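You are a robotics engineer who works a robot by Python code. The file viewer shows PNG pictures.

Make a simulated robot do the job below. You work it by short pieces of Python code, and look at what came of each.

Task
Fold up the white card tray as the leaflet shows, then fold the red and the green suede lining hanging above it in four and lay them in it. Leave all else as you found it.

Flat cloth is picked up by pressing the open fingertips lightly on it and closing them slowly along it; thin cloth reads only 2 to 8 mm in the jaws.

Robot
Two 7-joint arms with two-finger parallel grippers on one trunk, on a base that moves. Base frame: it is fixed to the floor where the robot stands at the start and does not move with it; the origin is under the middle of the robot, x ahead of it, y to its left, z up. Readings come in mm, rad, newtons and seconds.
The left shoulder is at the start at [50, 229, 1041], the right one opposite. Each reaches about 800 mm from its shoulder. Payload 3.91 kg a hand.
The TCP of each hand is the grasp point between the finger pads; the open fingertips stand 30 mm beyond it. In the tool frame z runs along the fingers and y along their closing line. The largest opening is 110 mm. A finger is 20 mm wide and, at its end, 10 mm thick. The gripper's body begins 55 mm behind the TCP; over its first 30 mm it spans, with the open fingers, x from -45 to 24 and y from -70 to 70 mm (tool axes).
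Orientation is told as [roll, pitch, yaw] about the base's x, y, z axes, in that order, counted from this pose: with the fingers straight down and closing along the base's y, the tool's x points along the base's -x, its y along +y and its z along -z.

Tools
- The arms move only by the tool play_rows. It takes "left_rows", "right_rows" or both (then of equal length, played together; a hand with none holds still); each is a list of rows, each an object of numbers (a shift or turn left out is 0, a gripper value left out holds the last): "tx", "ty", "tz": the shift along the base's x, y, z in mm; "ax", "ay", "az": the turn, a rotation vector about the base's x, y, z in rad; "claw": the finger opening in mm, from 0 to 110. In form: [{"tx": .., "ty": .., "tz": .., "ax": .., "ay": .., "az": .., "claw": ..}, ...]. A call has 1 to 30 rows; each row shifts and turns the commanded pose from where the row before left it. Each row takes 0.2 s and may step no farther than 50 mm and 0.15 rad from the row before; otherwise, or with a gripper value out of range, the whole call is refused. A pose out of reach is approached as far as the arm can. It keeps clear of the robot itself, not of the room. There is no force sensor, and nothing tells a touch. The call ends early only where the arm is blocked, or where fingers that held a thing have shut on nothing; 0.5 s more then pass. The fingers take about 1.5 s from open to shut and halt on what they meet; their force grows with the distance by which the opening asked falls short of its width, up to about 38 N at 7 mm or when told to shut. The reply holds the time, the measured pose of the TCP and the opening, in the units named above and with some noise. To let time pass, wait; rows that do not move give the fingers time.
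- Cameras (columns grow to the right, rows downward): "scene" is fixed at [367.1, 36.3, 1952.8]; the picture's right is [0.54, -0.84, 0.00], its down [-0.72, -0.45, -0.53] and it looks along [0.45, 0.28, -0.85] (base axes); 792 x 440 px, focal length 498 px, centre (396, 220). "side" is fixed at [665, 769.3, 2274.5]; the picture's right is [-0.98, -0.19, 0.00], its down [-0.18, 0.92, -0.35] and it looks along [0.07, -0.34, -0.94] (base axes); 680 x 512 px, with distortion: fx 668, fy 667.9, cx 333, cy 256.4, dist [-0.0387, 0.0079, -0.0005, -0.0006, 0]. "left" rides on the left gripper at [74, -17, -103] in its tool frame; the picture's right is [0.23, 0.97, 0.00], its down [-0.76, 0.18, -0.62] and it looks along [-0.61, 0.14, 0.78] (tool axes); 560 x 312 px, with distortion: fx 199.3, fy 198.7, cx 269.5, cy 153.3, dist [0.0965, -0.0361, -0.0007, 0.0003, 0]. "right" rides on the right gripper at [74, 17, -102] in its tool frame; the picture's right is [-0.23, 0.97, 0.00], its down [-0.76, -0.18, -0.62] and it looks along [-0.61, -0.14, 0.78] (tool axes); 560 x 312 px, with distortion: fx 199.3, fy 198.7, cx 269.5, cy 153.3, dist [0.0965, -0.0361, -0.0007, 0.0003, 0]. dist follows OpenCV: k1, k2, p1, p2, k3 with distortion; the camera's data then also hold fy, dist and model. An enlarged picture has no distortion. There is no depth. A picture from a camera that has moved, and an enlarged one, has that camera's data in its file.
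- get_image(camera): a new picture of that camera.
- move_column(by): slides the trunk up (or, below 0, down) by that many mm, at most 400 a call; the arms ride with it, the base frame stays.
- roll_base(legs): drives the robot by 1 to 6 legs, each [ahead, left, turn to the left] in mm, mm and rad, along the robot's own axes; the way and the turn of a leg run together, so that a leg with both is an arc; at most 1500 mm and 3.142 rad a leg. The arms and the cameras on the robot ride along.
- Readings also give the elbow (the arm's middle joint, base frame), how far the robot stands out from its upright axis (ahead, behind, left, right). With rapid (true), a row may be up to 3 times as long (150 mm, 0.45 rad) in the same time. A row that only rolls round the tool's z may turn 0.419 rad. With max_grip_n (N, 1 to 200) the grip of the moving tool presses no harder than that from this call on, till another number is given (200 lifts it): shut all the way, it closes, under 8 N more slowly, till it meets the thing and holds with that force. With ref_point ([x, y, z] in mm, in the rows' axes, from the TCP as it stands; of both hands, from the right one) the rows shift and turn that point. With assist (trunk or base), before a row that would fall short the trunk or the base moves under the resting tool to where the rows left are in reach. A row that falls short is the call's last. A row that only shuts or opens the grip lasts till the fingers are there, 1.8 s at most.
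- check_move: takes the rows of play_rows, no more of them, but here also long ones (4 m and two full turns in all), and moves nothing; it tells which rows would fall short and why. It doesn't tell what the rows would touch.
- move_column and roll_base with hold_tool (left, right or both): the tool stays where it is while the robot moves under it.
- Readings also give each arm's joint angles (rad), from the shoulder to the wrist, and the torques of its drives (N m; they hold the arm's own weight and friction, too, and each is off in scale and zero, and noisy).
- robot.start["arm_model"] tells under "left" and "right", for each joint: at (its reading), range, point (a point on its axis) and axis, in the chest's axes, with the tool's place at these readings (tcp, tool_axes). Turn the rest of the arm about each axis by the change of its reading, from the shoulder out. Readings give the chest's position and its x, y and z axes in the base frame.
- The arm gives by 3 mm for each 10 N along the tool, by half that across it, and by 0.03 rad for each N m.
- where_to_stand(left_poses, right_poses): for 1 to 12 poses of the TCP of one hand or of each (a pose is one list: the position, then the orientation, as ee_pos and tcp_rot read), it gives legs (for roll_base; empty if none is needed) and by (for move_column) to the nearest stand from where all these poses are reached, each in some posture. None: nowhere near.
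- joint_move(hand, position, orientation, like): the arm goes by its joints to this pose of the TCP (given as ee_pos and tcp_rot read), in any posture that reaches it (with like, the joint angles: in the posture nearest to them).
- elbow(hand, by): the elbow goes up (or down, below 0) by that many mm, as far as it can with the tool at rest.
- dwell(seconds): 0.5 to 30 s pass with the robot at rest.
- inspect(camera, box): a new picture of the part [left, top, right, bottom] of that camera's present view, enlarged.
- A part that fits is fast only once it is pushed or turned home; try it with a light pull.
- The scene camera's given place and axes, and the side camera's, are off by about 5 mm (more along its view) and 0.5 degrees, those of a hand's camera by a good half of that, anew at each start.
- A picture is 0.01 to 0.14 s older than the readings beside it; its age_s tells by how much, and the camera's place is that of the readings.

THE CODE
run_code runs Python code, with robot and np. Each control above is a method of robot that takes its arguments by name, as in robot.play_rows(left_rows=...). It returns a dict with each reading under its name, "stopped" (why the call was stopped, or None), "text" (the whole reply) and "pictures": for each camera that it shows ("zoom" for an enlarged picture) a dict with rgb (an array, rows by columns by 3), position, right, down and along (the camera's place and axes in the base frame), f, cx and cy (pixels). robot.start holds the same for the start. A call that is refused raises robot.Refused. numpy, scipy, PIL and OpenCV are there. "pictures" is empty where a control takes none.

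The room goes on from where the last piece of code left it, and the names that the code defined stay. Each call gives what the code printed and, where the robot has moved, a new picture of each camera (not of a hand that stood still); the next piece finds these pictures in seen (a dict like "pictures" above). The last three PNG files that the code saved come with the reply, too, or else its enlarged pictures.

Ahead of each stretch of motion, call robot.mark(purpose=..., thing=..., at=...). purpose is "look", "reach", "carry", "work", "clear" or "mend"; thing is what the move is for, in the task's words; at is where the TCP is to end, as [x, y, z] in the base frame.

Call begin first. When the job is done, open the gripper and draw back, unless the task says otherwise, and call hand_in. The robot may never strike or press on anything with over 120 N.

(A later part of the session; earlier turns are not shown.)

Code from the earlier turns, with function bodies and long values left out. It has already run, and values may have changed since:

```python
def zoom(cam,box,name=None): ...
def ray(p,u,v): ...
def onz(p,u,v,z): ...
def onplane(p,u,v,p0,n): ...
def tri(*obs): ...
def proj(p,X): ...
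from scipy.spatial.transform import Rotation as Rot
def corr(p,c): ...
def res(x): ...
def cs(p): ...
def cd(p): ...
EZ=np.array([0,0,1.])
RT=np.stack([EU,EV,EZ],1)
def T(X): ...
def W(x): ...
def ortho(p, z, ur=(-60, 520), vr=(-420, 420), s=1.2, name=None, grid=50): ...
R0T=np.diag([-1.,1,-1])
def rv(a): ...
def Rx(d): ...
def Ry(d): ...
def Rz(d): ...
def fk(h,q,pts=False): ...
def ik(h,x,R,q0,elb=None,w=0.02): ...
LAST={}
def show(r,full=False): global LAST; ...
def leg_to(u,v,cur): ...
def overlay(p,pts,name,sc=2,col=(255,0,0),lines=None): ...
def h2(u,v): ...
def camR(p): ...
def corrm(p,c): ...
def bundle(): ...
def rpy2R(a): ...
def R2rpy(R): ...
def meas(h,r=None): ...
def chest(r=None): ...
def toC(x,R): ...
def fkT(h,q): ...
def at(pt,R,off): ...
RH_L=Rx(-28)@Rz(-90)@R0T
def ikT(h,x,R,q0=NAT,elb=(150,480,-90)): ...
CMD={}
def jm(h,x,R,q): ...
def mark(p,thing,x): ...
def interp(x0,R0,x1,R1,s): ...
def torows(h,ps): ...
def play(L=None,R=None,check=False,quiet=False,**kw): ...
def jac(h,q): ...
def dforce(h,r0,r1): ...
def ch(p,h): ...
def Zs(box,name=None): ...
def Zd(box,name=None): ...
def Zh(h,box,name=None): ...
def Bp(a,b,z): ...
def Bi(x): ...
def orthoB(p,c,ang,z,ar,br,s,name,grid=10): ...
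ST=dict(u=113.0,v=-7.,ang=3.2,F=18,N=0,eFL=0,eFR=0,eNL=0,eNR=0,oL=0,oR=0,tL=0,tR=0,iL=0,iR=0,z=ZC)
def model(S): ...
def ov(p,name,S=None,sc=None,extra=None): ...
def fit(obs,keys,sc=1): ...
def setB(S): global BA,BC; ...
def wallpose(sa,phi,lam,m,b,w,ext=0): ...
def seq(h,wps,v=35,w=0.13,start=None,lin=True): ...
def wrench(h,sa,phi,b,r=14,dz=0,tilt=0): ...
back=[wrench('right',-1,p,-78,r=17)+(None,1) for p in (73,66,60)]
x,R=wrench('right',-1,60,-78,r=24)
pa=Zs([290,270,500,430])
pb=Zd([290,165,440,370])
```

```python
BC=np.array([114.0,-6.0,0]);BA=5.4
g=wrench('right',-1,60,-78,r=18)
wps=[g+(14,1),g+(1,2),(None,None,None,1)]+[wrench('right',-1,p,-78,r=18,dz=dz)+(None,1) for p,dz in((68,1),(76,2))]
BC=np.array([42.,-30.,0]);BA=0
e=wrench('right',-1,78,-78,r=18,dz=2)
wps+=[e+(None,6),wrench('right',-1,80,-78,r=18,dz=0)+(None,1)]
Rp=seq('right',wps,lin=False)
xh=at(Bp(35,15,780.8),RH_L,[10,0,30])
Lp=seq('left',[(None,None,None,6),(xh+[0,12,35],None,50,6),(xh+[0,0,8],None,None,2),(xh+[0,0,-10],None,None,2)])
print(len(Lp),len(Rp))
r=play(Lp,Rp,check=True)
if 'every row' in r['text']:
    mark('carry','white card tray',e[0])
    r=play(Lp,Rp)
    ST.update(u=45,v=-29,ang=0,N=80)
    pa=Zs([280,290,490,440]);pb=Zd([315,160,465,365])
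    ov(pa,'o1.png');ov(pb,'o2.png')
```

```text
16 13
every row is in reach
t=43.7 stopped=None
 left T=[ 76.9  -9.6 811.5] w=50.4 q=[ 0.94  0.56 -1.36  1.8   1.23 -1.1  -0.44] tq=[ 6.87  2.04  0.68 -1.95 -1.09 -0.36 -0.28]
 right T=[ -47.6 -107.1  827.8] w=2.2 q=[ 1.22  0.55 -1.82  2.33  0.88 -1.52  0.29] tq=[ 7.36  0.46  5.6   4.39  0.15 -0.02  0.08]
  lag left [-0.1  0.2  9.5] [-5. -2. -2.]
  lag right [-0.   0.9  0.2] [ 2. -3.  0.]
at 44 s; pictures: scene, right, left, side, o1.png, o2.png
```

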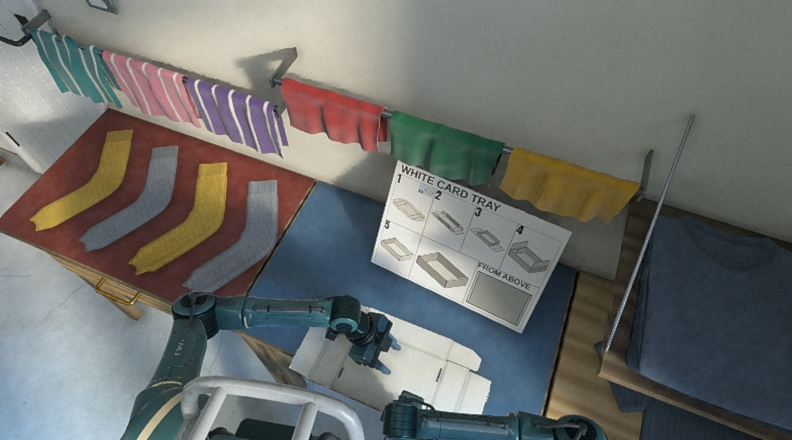

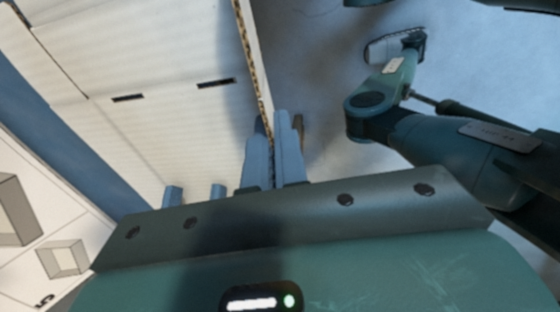

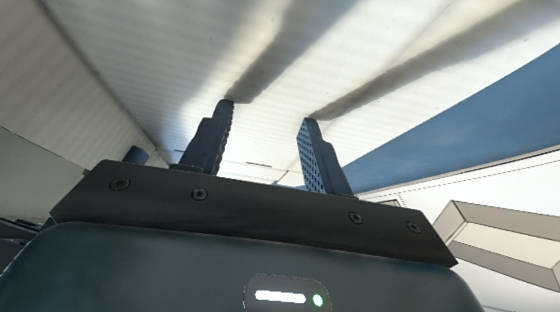

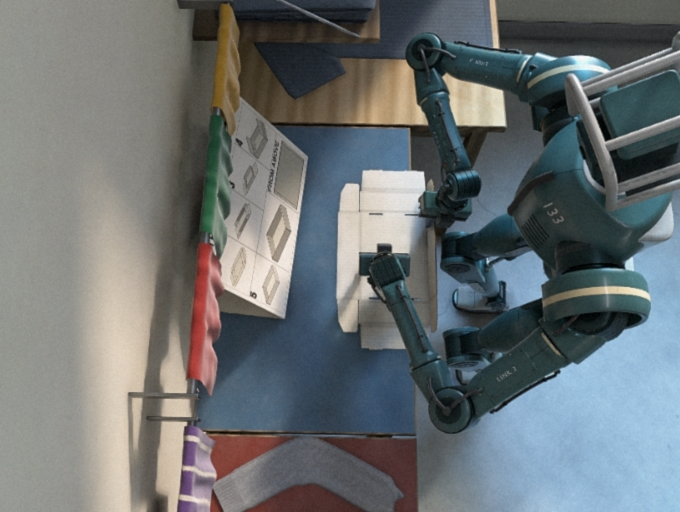

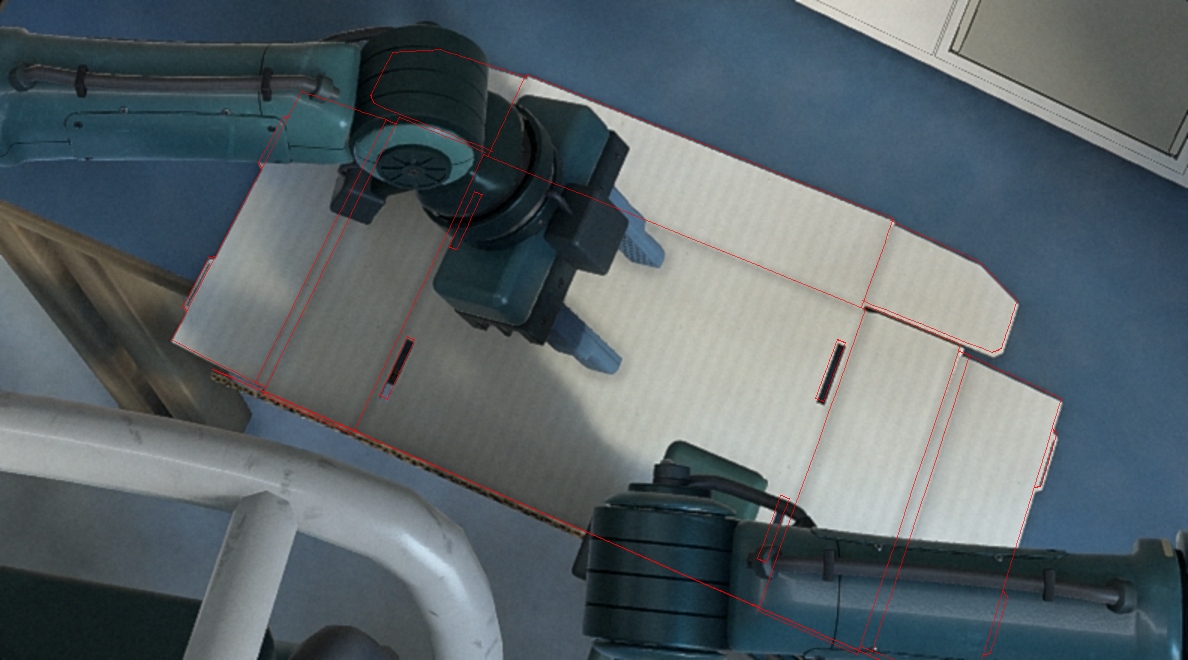

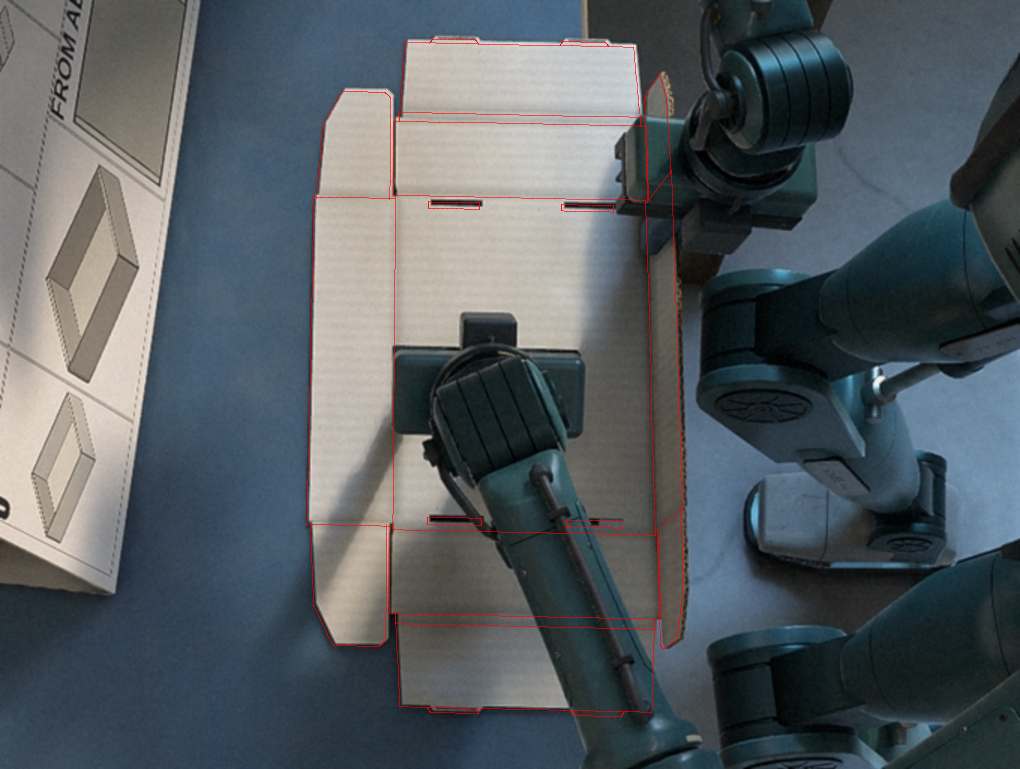

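```python
ZM=780.3
def sweep(h,sa,phi,lam,r,b,w,tilt=20,dz=0,da=0,m=None):
    sg=1 if h=='left' else -1
    f=np.radians(phi);l=np.radians(lam)
    e1=np.array([sa*np.cos(f),0,np.sin(f)]);n=np.array([sa*np.sin(f),0,-np.cos(f)])
    o=np.array([sa*81.3,b,ZM])+1.3*n
    if phi<90-lam: tip=o+53.1*e1+(53.1-r)*np.array([-sa*np.sin(l),0,-np.cos(l)])
    else: tip=o+r*e1
    R=Rz(BA)@Ry(sa*lam)@Rx(-sg*tilt)@Rz(-90*sg)@R0T
    return at(Bp(*(tip+[da,0,dz])),R,[9 if tilt>5 else 0,sa*sg*w/2,30]),R
wps=[(None,None,14,2),sweep('right',-1,70,14,34,-62,40,tilt=10)+(40,2),sweep('right',-1,72,12,40,-45,66)+(66,2)]
for p,lam,rr,dz in((85,12,41,0),(100,12,42,0),(115,12,42,0),(130,10,41,0),(145,8,37,-1),(158,4,32,-2),(168,0,28,-3),(178,-2,26,-4),(180,-2,26,-6)):
    wps.append(sweep('right',-1,p,lam,rr,-45,66,dz=dz)+(None,1))
Rp=seq('right',wps)
r=play(R=Rp,check=True)
if 'every row' in r['text']:
    mark('work','white card tray, near wall',wps[-1][0])
    r0=LAST
    r=play(R=Rp)
    print(dforce('left',r0,r))
    x,R=meas('right');print(x+R@[9,33,30],x+R@[9,-33,30])
    ST.update(u=44.5,v=-29.5,ang=0,N=176)
    pa=Zs([280,290,490,440]);pb=Zd([315,160,465,365])
    ov(pa,'o1.png');ov(pb,'o2.png');Zh('left',[0,0,400,230],'z1.png')
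```

```text
every row is in reach
t=47.5 stopped=stopped in row 15 (right hand): the arm was blocked; the commanded pose is now the measured one
 left T=[ 79.7  -9.3 811.8] w=50.2 q=[ 0.94  0.56 -1.35  1.79  1.24 -1.1  -0.44] tq=[10.68 -0.62  4.03  2.03  0.52  0.26 -0.17]
 right T=[ 23.  -74.7 830.2] w=65.8 q=[ 1.24  0.67 -1.69  2.02  1.35 -1.05 -0.21] tq=[ 7.69  2.75  5.15  0.84 -0.57  0.28  0.05]
time_s: 47.5
left_ee_pos: [658.6, 233.4, 811.8]
left_tcp_rot: [0.0, -0.496, -1.401]
left_gripper_width: 50.2
left_joint angles: [0.944, 0.555, -1.354, 1.792, 1.237, -1.103, -0.445]
left_joint torques: [10.68, -0.62, 4.03, 2.03, 0.52, 0.26, -0.17]
left_elbow: [468.9, 567.1, 993.0]
right_ee_pos: [614.0, 159.2, 830.2]
right_tcp_rot: [0.084, -0.367, 1.717]
right_gripper_width: 65.8
right_joint angles: [1.239, 0.668, -1.688, 2.016, 1.347, -1.052, -0.213]
right_joint torques: [7.69, 2.75, 5.15, 0.84, -0.57, 0.28, 0.05]
right_elbow: [622.1, -199.9, 1065.0]
right joints allow a turn about the tool's z of: [3.316, -2.793]
trunk travel left (down, up): [-372.0, 131.0]
robot x, y, heading: [265.8, 144.6, 0.18]
stands out: [460.0, 300.0, 440.0, 460.0]
chest position: [263.9, 148.4, 1150.4]
chest axes: [[0.9846, 0.1747, 0.0011], [-0.1747, 0.9846, -0.0001], [-0.0011, -0.0001, 1.0]]
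stopped in row 15 (right hand): the arm was blocked; the commanded pose is now the measured one
Traceback (most recent call last):
  File "code43", line 20, in <module>
    r=play(R=Rp)
  File "code18", line 37, in play
    show(r,True);raise RuntimeError('stopped: '+str(r['stopped']))
                 ^^^^^^^^^^^^^^^^^^^^^^^^^^^^^^^^^^^^^^^^^^^^^^^^^
RuntimeError: stopped: stopped in row 15 (right hand): the arm was blocked; the commanded pose is now the measured one
at 48 s; pictures: scene, right, side
```

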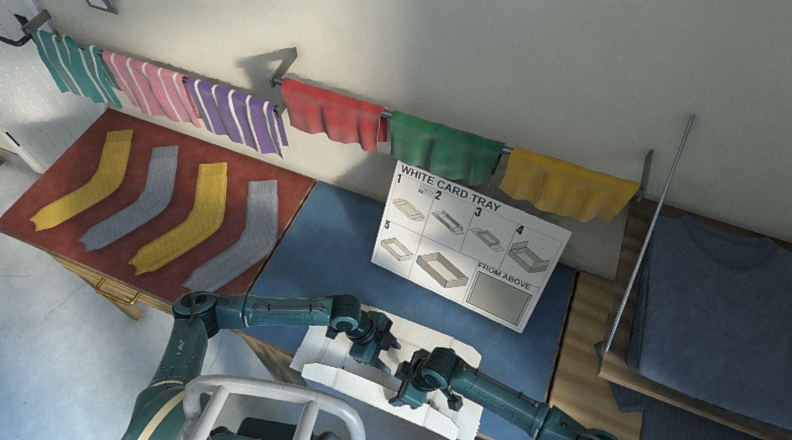

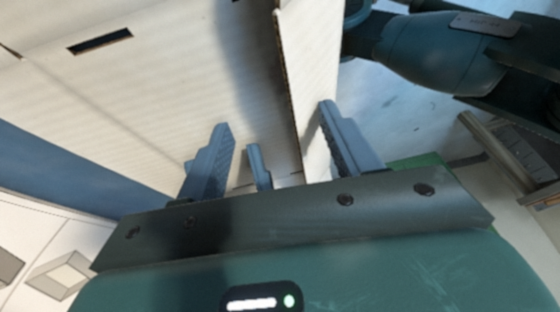

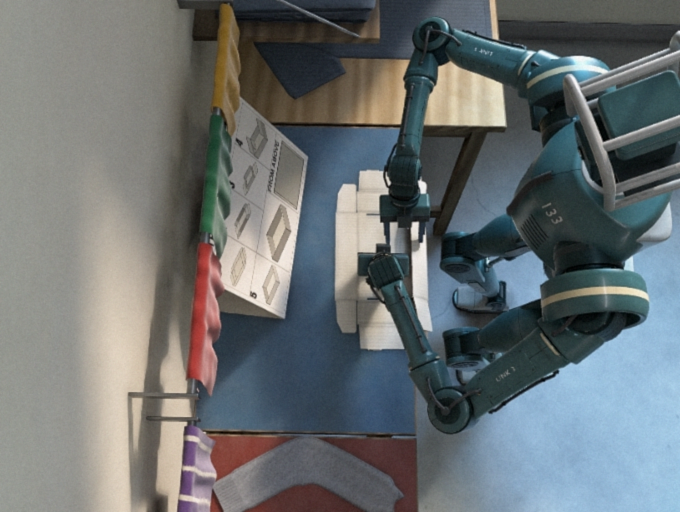

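```python
for h in('left','right'): CMD[h]=meas(h)
x,R=meas('right');print(x+R@[9,33,30],x+R@[9,-33,30],np.degrees(Rot.from_matrix(R@(Rx(20)@Rz(90)@R0T).T).as_rotvec()))
for i,(x,R,c) in enumerate(Rp[9:]): print(i+10,x,x+R@[9,33,30])
ST.update(u=44.5,v=-29.5,ang=0,N=147)
pa=Zs([280,290,490,440]);pb=Zd([315,160,465,365])
ov(pa,'o1.png');ov(pb,'o2.png');pl=Zh('left',[0,0,400,230],'z1.png')
```

```text
[-12.36 -72.42 801.65] [ 53.44 -72.18 796.48] [1.09 4.49 0.16]
10 [ 13.13 -76.8  849.07] [-13.94 -75.   812.54]
11 [ 18.59 -76.8  837.14] [ -9.74 -75.   801.59]
12 [ 20.62 -76.8  824.99] [-10.12 -75.   791.49]
13 [ 20.82 -76.8  815.66] [-12.18 -75.   784.39]
14 [ 20.71 -76.8  808.6 ] [-13.36 -75.   778.51]
15 [ 20.77 -76.8  805.7 ] [-13.3 -75.  775.6]
at 48 s; pictures: o1.png, o2.png, z1.png
```

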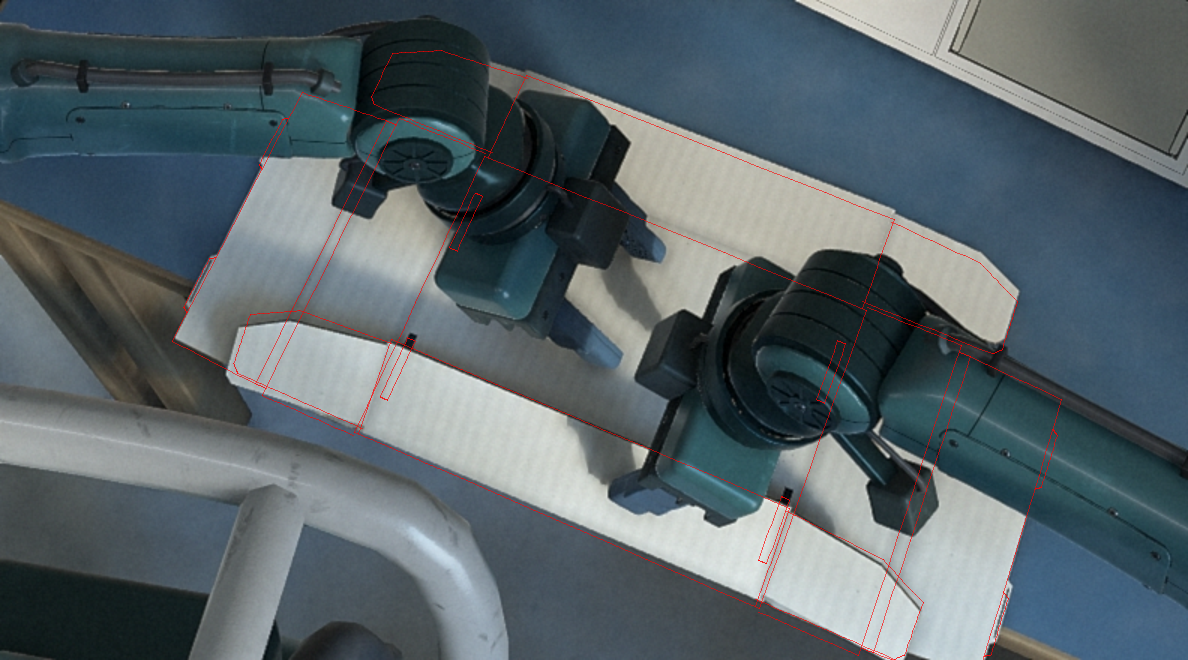

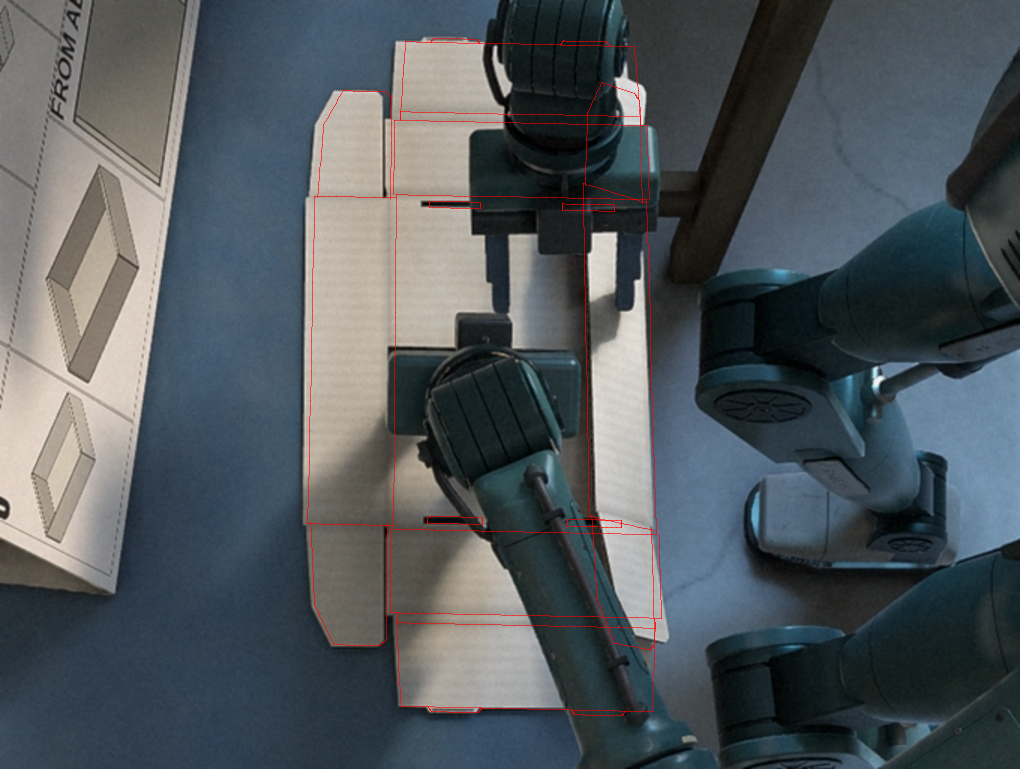

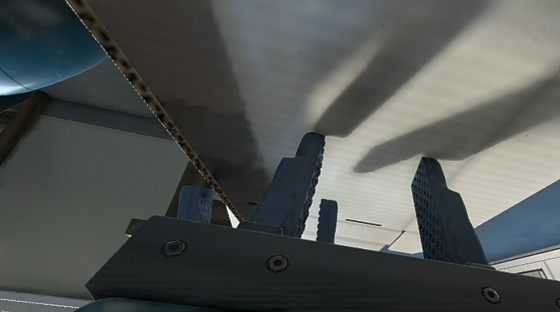

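```python
BC=np.array([46.,-30.,0]);BA=0.6
mark('work','white card tray, near wall',CMD['right'][0])
r=robot.dwell(seconds=6);show(r)
wps=[sweep('right',-1,p,lam,rr,-45,66)+(None,1) for p,lam,rr in((128,0,34),(114,4,38),(100,7,42),(87,9,45),(75,10,47),(62,10,48))]
mark('clear','white card tray, near wall',wps[-1][0])
r=play(L=seq('left',[(CMD['left'][0]+[0,0,-4],None,None,1)]),R=seq('right',wps))
ST.update(u=48,v=-29.5,ang=0.6,N=70)
pa=Zs([280,290,490,440]);pb=Zd([315,160,465,365])
ov(pa,'o1.png');ov(pb,'o2.png')
```

```text
t=53.5 stopped=None
 left T=[ 79.6  -9.3 811.7] w=50.4 q=[ 0.94  0.56 -1.35  1.79  1.23 -1.1  -0.44] tq=[10.93 -0.18  4.07  2.02  0.34  0.21 -0.13]
 right T=[ 22.8 -74.6 830.3] w=66.0 q=[ 1.24  0.67 -1.69  2.02  1.34 -1.05 -0.21] tq=[ 7.87  2.05  5.03  0.26 -0.65  0.22  0.02]
t=55.1 stopped=None
 left T=[ 79.8  -9.5 811.5] w=50.4 q=[ 0.94  0.56 -1.35  1.79  1.24 -1.1  -0.45] tq=[ 8.3   0.19  1.86  0.65 -0.1  -0.21 -0.19]
 right T=[-33.7 -77.  855.3] w=65.5 q=[ 1.21  0.71 -1.74  2.38  0.85 -1.18  0.16] tq=[ 7.41  2.44  5.23  2.7  -0.12  0.27  0.03]
  lag left [ 0.2 -0.2  3.7] [-3. -2. -0.]
  lag right [-0.8  0.7 -2.8] [ -3. -11.  -6.]
at 55 s; pictures: scene, right, side, o1.png, o2.png
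```

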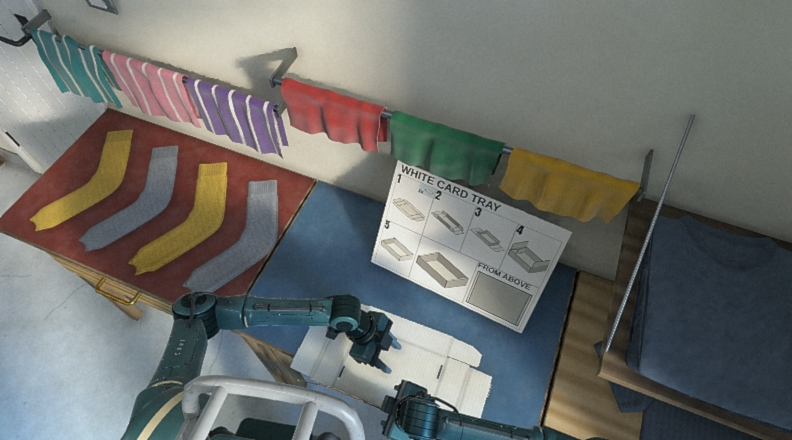

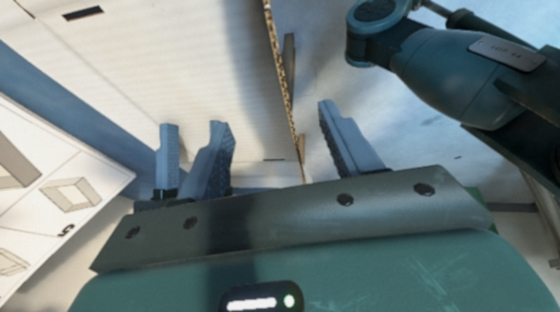

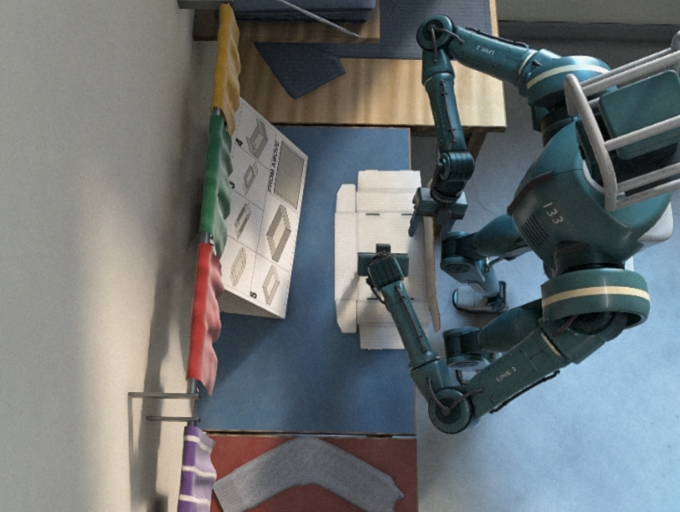

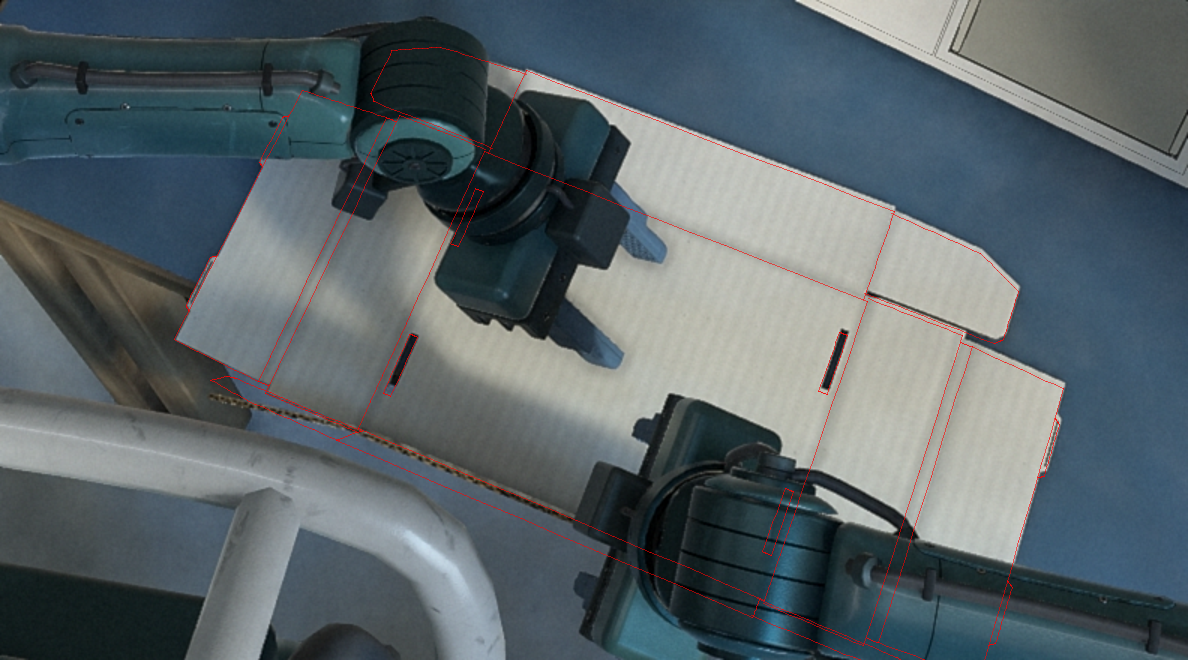

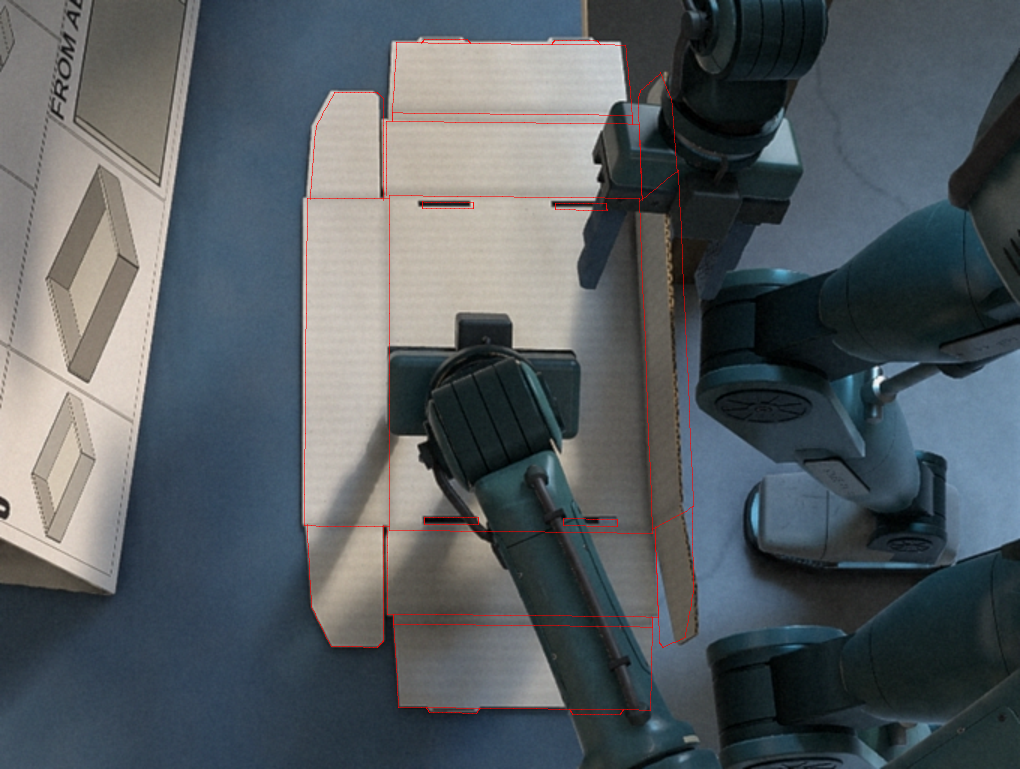

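```python
fit([(pa,1.5,'sRF',835,361),(pa,1.5,'iRF',1065,383),(pa,1.5,'iLN',176,340),(pa,1.5,'wRF',895,207),(pa,1.5,'wLF',526,71),(pb,1.5,'sRF',444,203),(pb,1.5,'iLF',398,708),(pb,1.5,'iRN',622,41),(pb,1.5,'wRF',303,198),(pb,1.5,'wLF',304,525)],['u','v','ang'])
fit([(pb,1.5,'wLN',683,506),(pb,1.5,'eLN3',696,636),(pa,1.5,'eLN3',209,397),(pa,1.5,'wLN',352,428),(pb,1.5,'eRN3',660,74)],['N','eNL','eNR'])
BC=np.array([ST['u']-2.5,ST['v']-0.5,0]);BA=ST['ang']
def ramp(h,a,z,b,w,lam=25,tilt=20):
    sg=1 if h=='left' else -1
    R=Rz(BA)@Ry(lam)@Rx(-sg*tilt)@Rz(-90*sg)@R0T
    return at(Bp(a,b,z),R,[9,sg*w/2,30]),R
xs,Rs=ramp('right',143,786.5,-45,80)
x0=CMD['right'][0]
Rp=seq('right',[(x0+[0,0,22],None,None,1),(np.array([60,-80,885.]),interp(x0,CMD['right'][1],xs,Rs,0.5)[1],80,3),(xs+[2,0,22],Rs,None,3),(xs,None,None,2)])
RHB=Rz(BA)@RH_L
xh=at(Bp(-19+1,15,780.8),RHB,[10,0,30])
xl=CMD['left'][0]
def rock(x,R,deg):
    p=np.array([-2.,0,779]);Q=Ry(-deg);return p+Q@(x-p),Q@R
HOLD=(xh+[0,0,-4],RHB)
Lp=seq('left',[(xl+[-4,0,12],None,None,1),(xh+[0,0,7],RHB,80,4),HOLD+(None,2),(None,None,None,1)]+[rock(*HOLD,d)+(None,1) for d in (3,7,10)])
r=play(Lp,Rp,check=True)
if 'every row' in r['text']:
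    mark('work','white card tray, far wall',xs)
    r=play(Lp,Rp)
    pa=Zs([280,290,490,440]);pb=Zd([315,160,465,365])
    ov(pa,'o1.png');ov(pb,'o2.png');pl=Zh('left',[260,60,560,230],'z1.png')
```

```text
{'u': 49.4, 'v': -30.3, 'ang': 1.0} rms 0.71
{'N': 77.6, 'eNL': -9.1, 'eNR': -5.3} rms 1.76
every row is in reach
t=57.9 stopped=None
 left T=[ 21.8 -10.9 815. ] w=79.9 q=[ 0.85  0.63 -1.41  2.09  0.85 -1.09 -0.18] tq=[ 8.45  0.2   2.67  1.13 -0.24  0.   -0.17]
 right T=[166.6 -74.9 829.8] w=80.2 q=[ 1.25  0.3  -1.53  1.03  1.88 -1.45 -0.85] tq=[11.62  1.47  5.19  1.05  0.39 -0.07  0.13]
  lag left [-1.2 -0.1  2.2] [ 1.  3. -1.]
  lag right [-1.   0.7 -1.9] [  2. -17.   2.]
at 58 s; pictures: scene, right, left, side, o1.png, o2.png, z1.png
```

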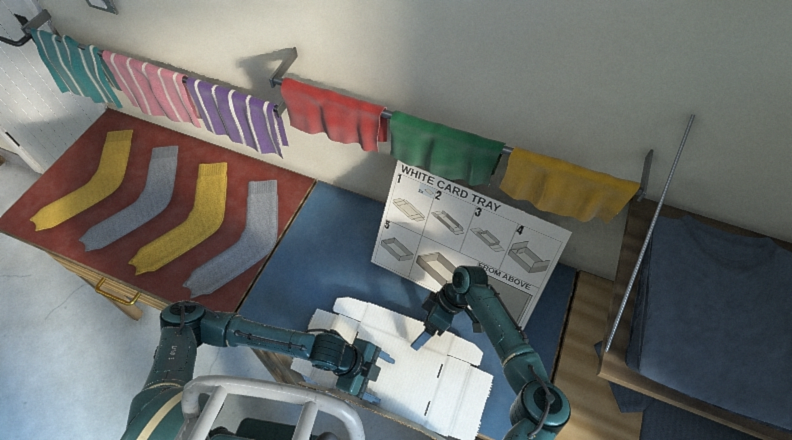

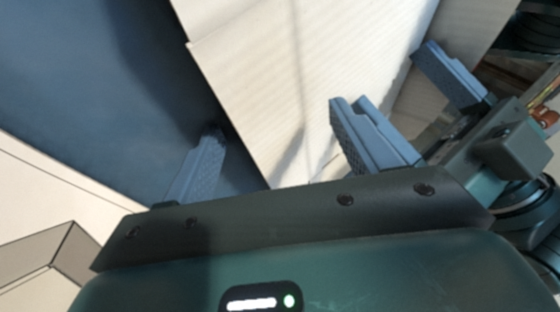

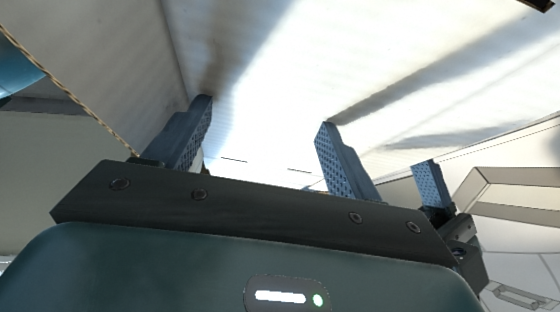

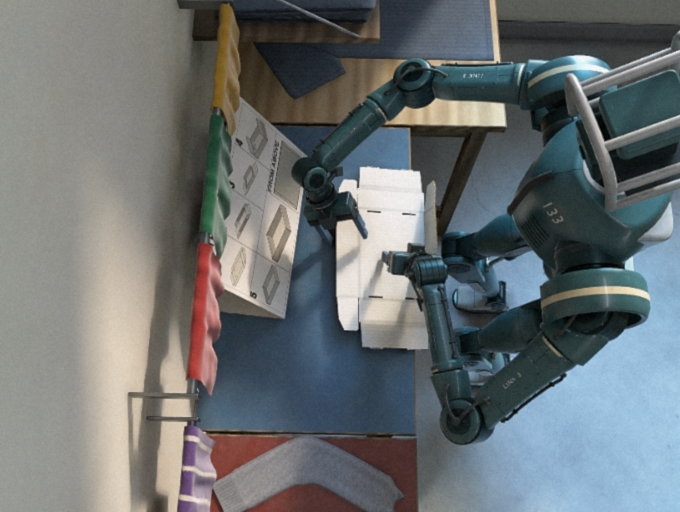

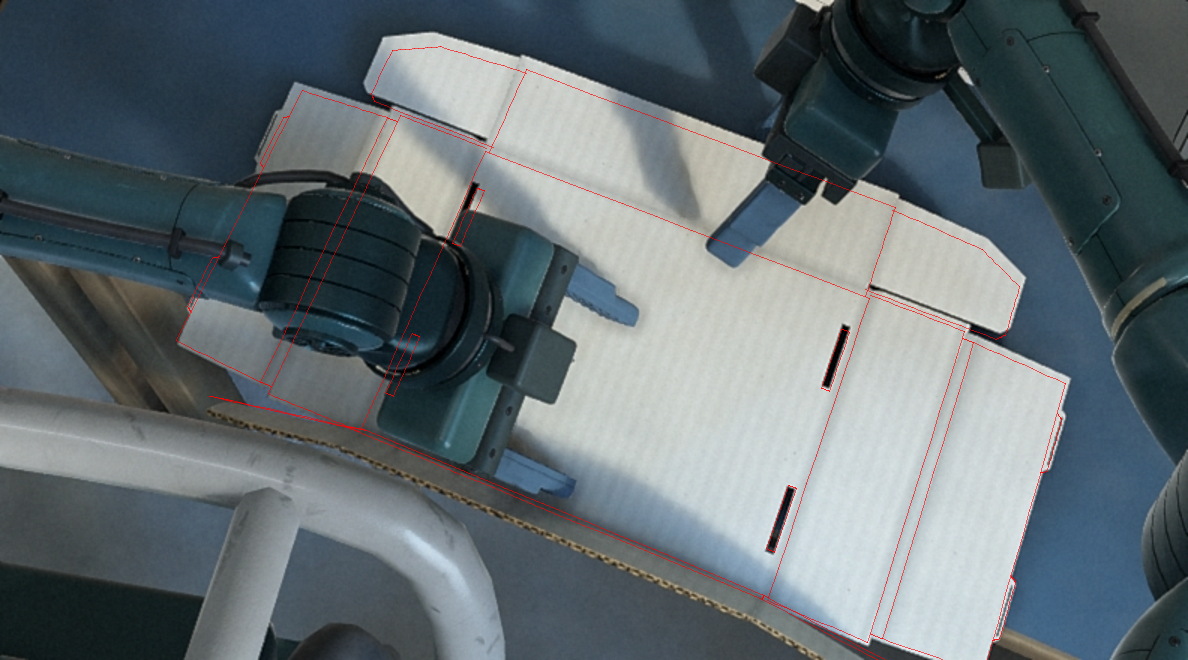

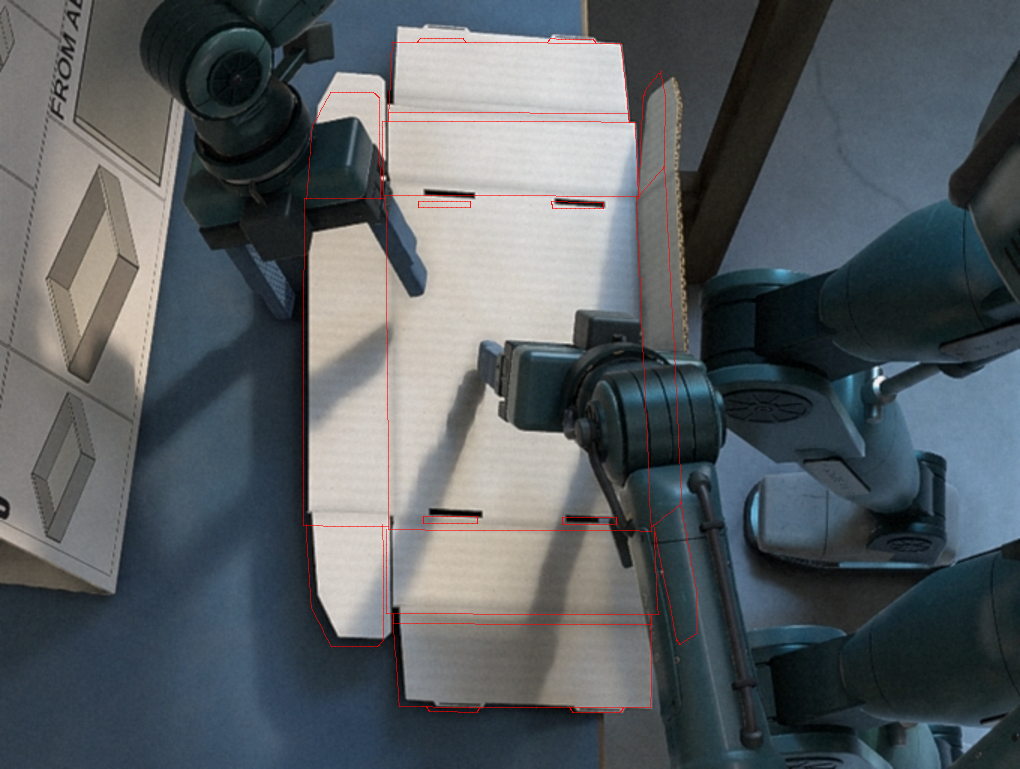

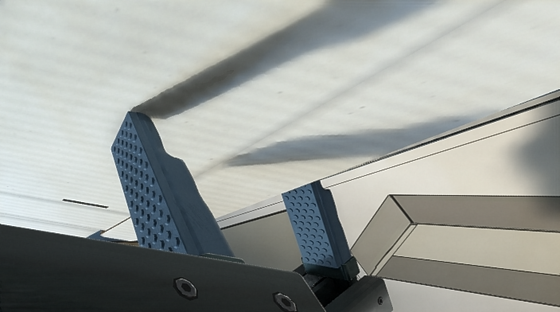

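```python
CMD['right']=meas('right')
pr=ch(seen['right'],'right')
print(T(tri((pr,186,44),(pa,895/1.5,191/1.5))[0]),tri((pr,186,44),(pa,895/1.5,191/1.5))[1])
print(T(onplane(pr,186,44,W([-2,0,781.6]),RT@Ry(-10)@EZ)),T(onplane(pr,268,188,W([-2,0,781.6]),RT@Ry(-10)@EZ)))
print(T(tri((pb,309/1.5,513/1.5),(pa,522/1.5,55/1.5))[0]))
x,R=meas('right');print(x+R@[9,-40,30],x+R@[9,-50,30],x+R@[9,40,30])
```

```text
[ 181.72 -137.33  812.12] [2.2, 2.2]
[ 180.22 -139.72  813.73] [180.04  17.46 813.7 ]
[178.35  82.74 810.94]
[190.37 -72.56 784.96] [199.5  -72.37 780.89] [117.31 -74.03 817.52]
at 58 s; pictures: none, as the robot has not moved
```

```python
BC=np.array([47.3,-29.5,0]);BA=1.0
xs,Rs=ramp('right',121.5,785.5,-45,80);print(xs+Rs@[9,-40,30])
PR=(HOLD[0]+[0,0,-7],HOLD[1])
Lp=seq('left',[(None,None,None,2),rock(*HOLD,7)+(None,1),rock(HOLD[0]+[0,0,-3],HOLD[1],3.5)+(None,1),rock(*PR,0)+(None,1),rock(*PR,-1.5)+(None,1)])
wps=[(xs,Rs,None,2),(None,None,None,4)]+[sweep('right',1,p,lam,rr,-45,80)+(None,1) for p,lam,rr in((36,25,34),(46,25,35),(58,24,37),(70,22,39),(82,19,41),(94,15,42))]
Rp=seq('right',wps)
r=play(Lp,Rp,check=True)
if 'every row' in r['text']:
    mark('work','white card tray, far wall',wps[-1][0])
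    r=play(Lp,Rp)
    ST['F']=86
    pa=Zs([280,290,490,440]);pb=Zd([315,160,465,365])
    ov(pa,'o1.png');ov(pb,'o2.png')
```

```text
[169.57 -72.37 785.5 ]
every row is in reach
t=60.6 stopped=None
 left T=[ 28.  -11.1 811. ] w=79.4 q=[ 0.88  0.6  -1.38  1.97  1.11 -1.1  -0.29] tq=[ 4.6   3.16 -0.84 -3.6  -0.87 -1.02  0.13]
 right T=[ 98.3 -76.7 859.9] w=81.1 q=[ 1.31  0.54 -1.6   1.62  1.74 -1.25 -0.53] tq=[10.96  1.19  7.24  4.41  1.94 -0.72  0.12]
  lag left [-1.1 -0.2 10.8] [-10. -22.  -8.]
  lag right [ 1.  -1.2 -2.9] [-7. -1. -8.]
at 61 s; pictures: scene, right, left, side, o1.png, o2.png
```

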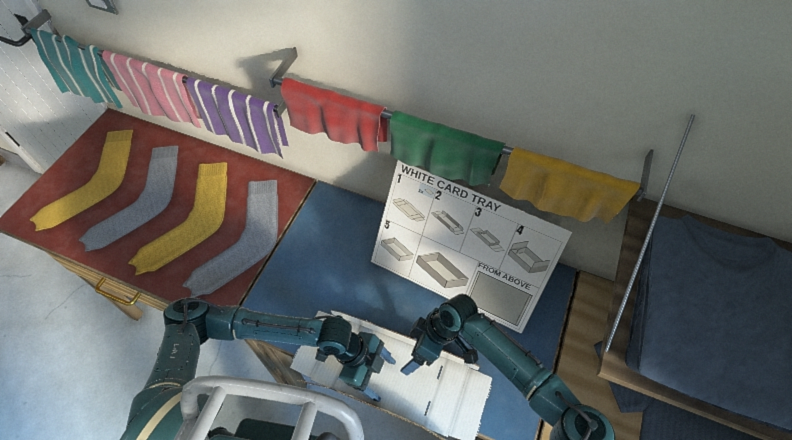

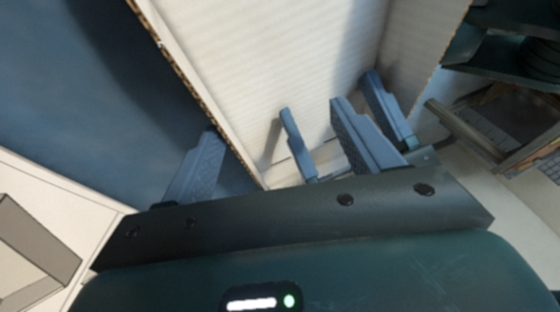

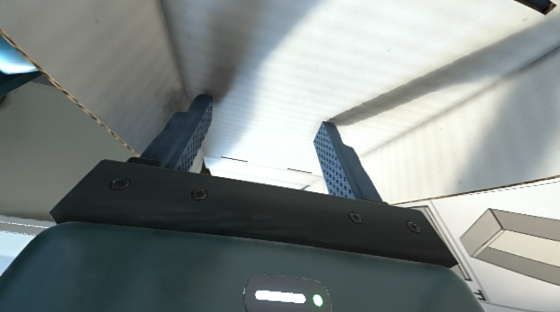

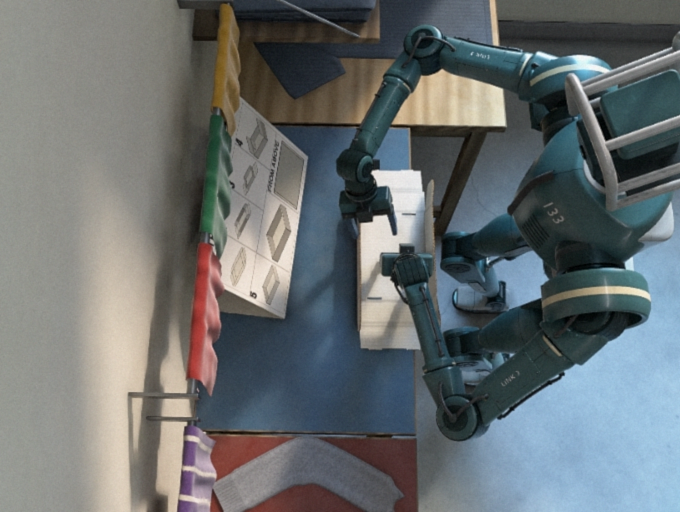

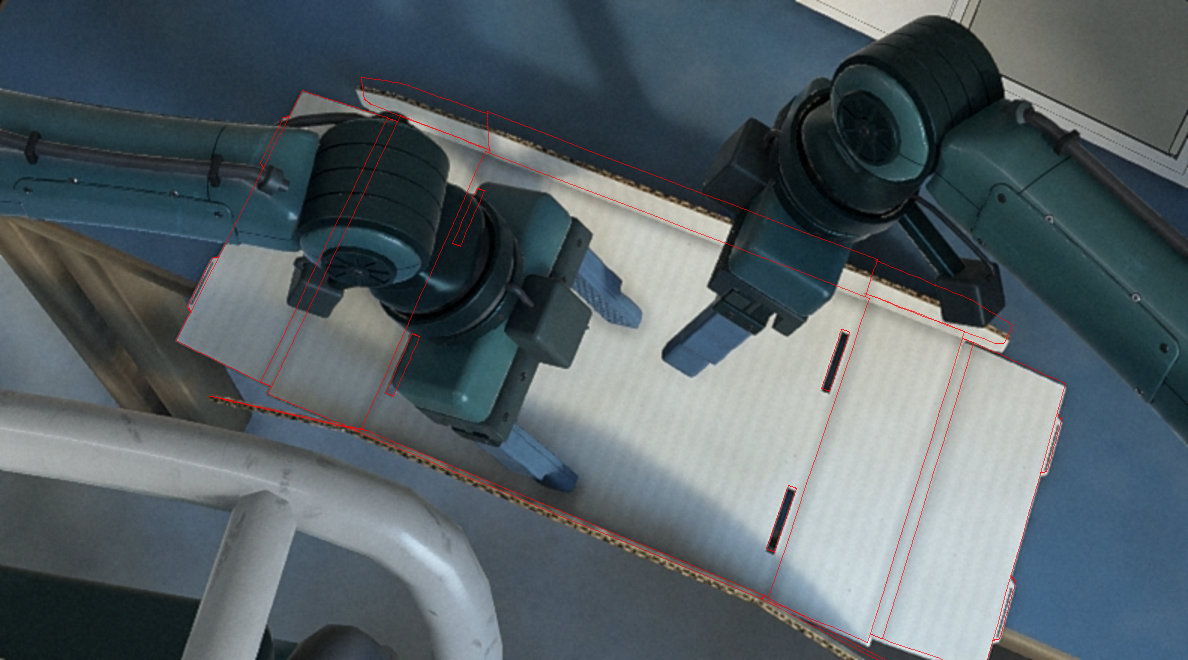

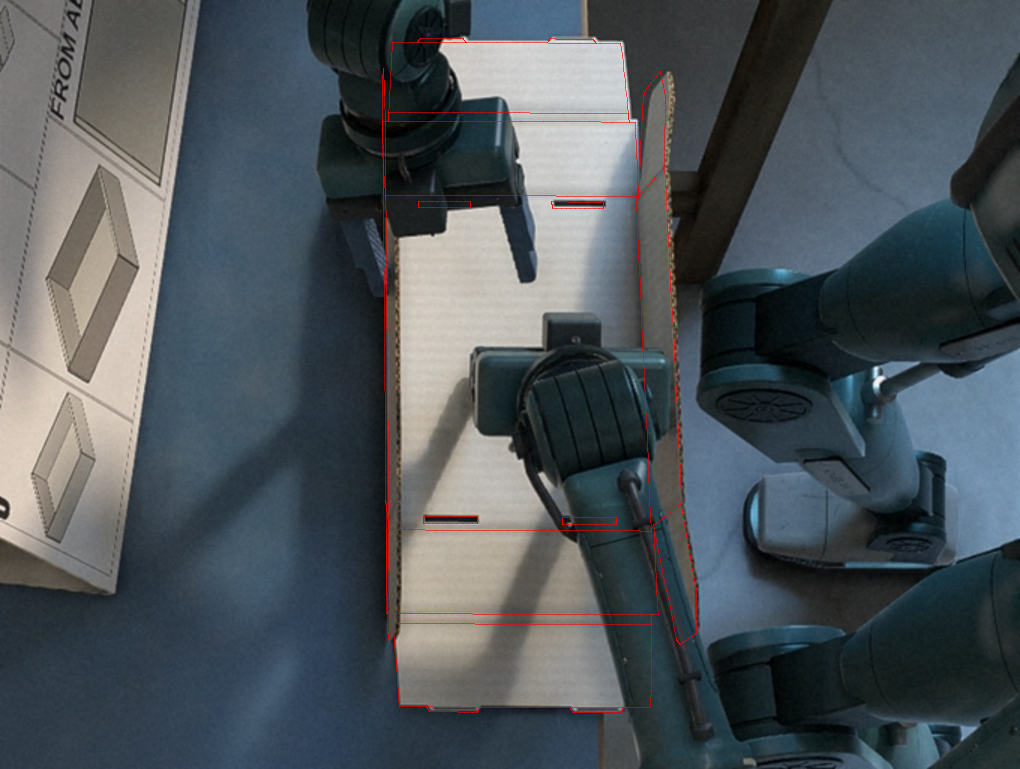

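```python
wps=[sweep('right',1,p,lam,rr,-45,80)+(None,1) for p,lam,rr in((106,12,42),(118,10,42),(129,8,42),(138,7,42),(146,6,41))]
mark('work','white card tray, far wall',wps[-1][0])
r0=LAST
r=play(R=seq('right',wps));print(dforce('right',r0,r))
ST['F']=140;ST['N']=75
pa=Zs([280,290,490,440]);pb=Zd([315,160,465,365])
ov(pa,'o1.png');ov(pb,'o2.png');Zh('right',[150,0,420,200],'z1.png')
```

```text
t=62.0 stopped=None
 left T=[ 28.  -11.1 811. ] w=79.4 q=[ 0.88  0.6  -1.38  1.97  1.11 -1.1  -0.29] tq=[ 4.44  3.01 -1.   -3.57 -0.77 -1.05  0.08]
 right T=[ 63.6 -77.  843.2] w=81.6 q=[ 1.28  0.63 -1.66  1.88  1.46 -1.1  -0.34] tq=[ 5.1   0.7   0.66  4.89  2.37 -1.06  0.2 ]
  lag right [ 4.  -0.9  3.6] [ -2. -26.  -4.]
[ -4.09   3.61 -15.39]
at 63 s; pictures: scene, right, side, o1.png, o2.png, z1.png
```

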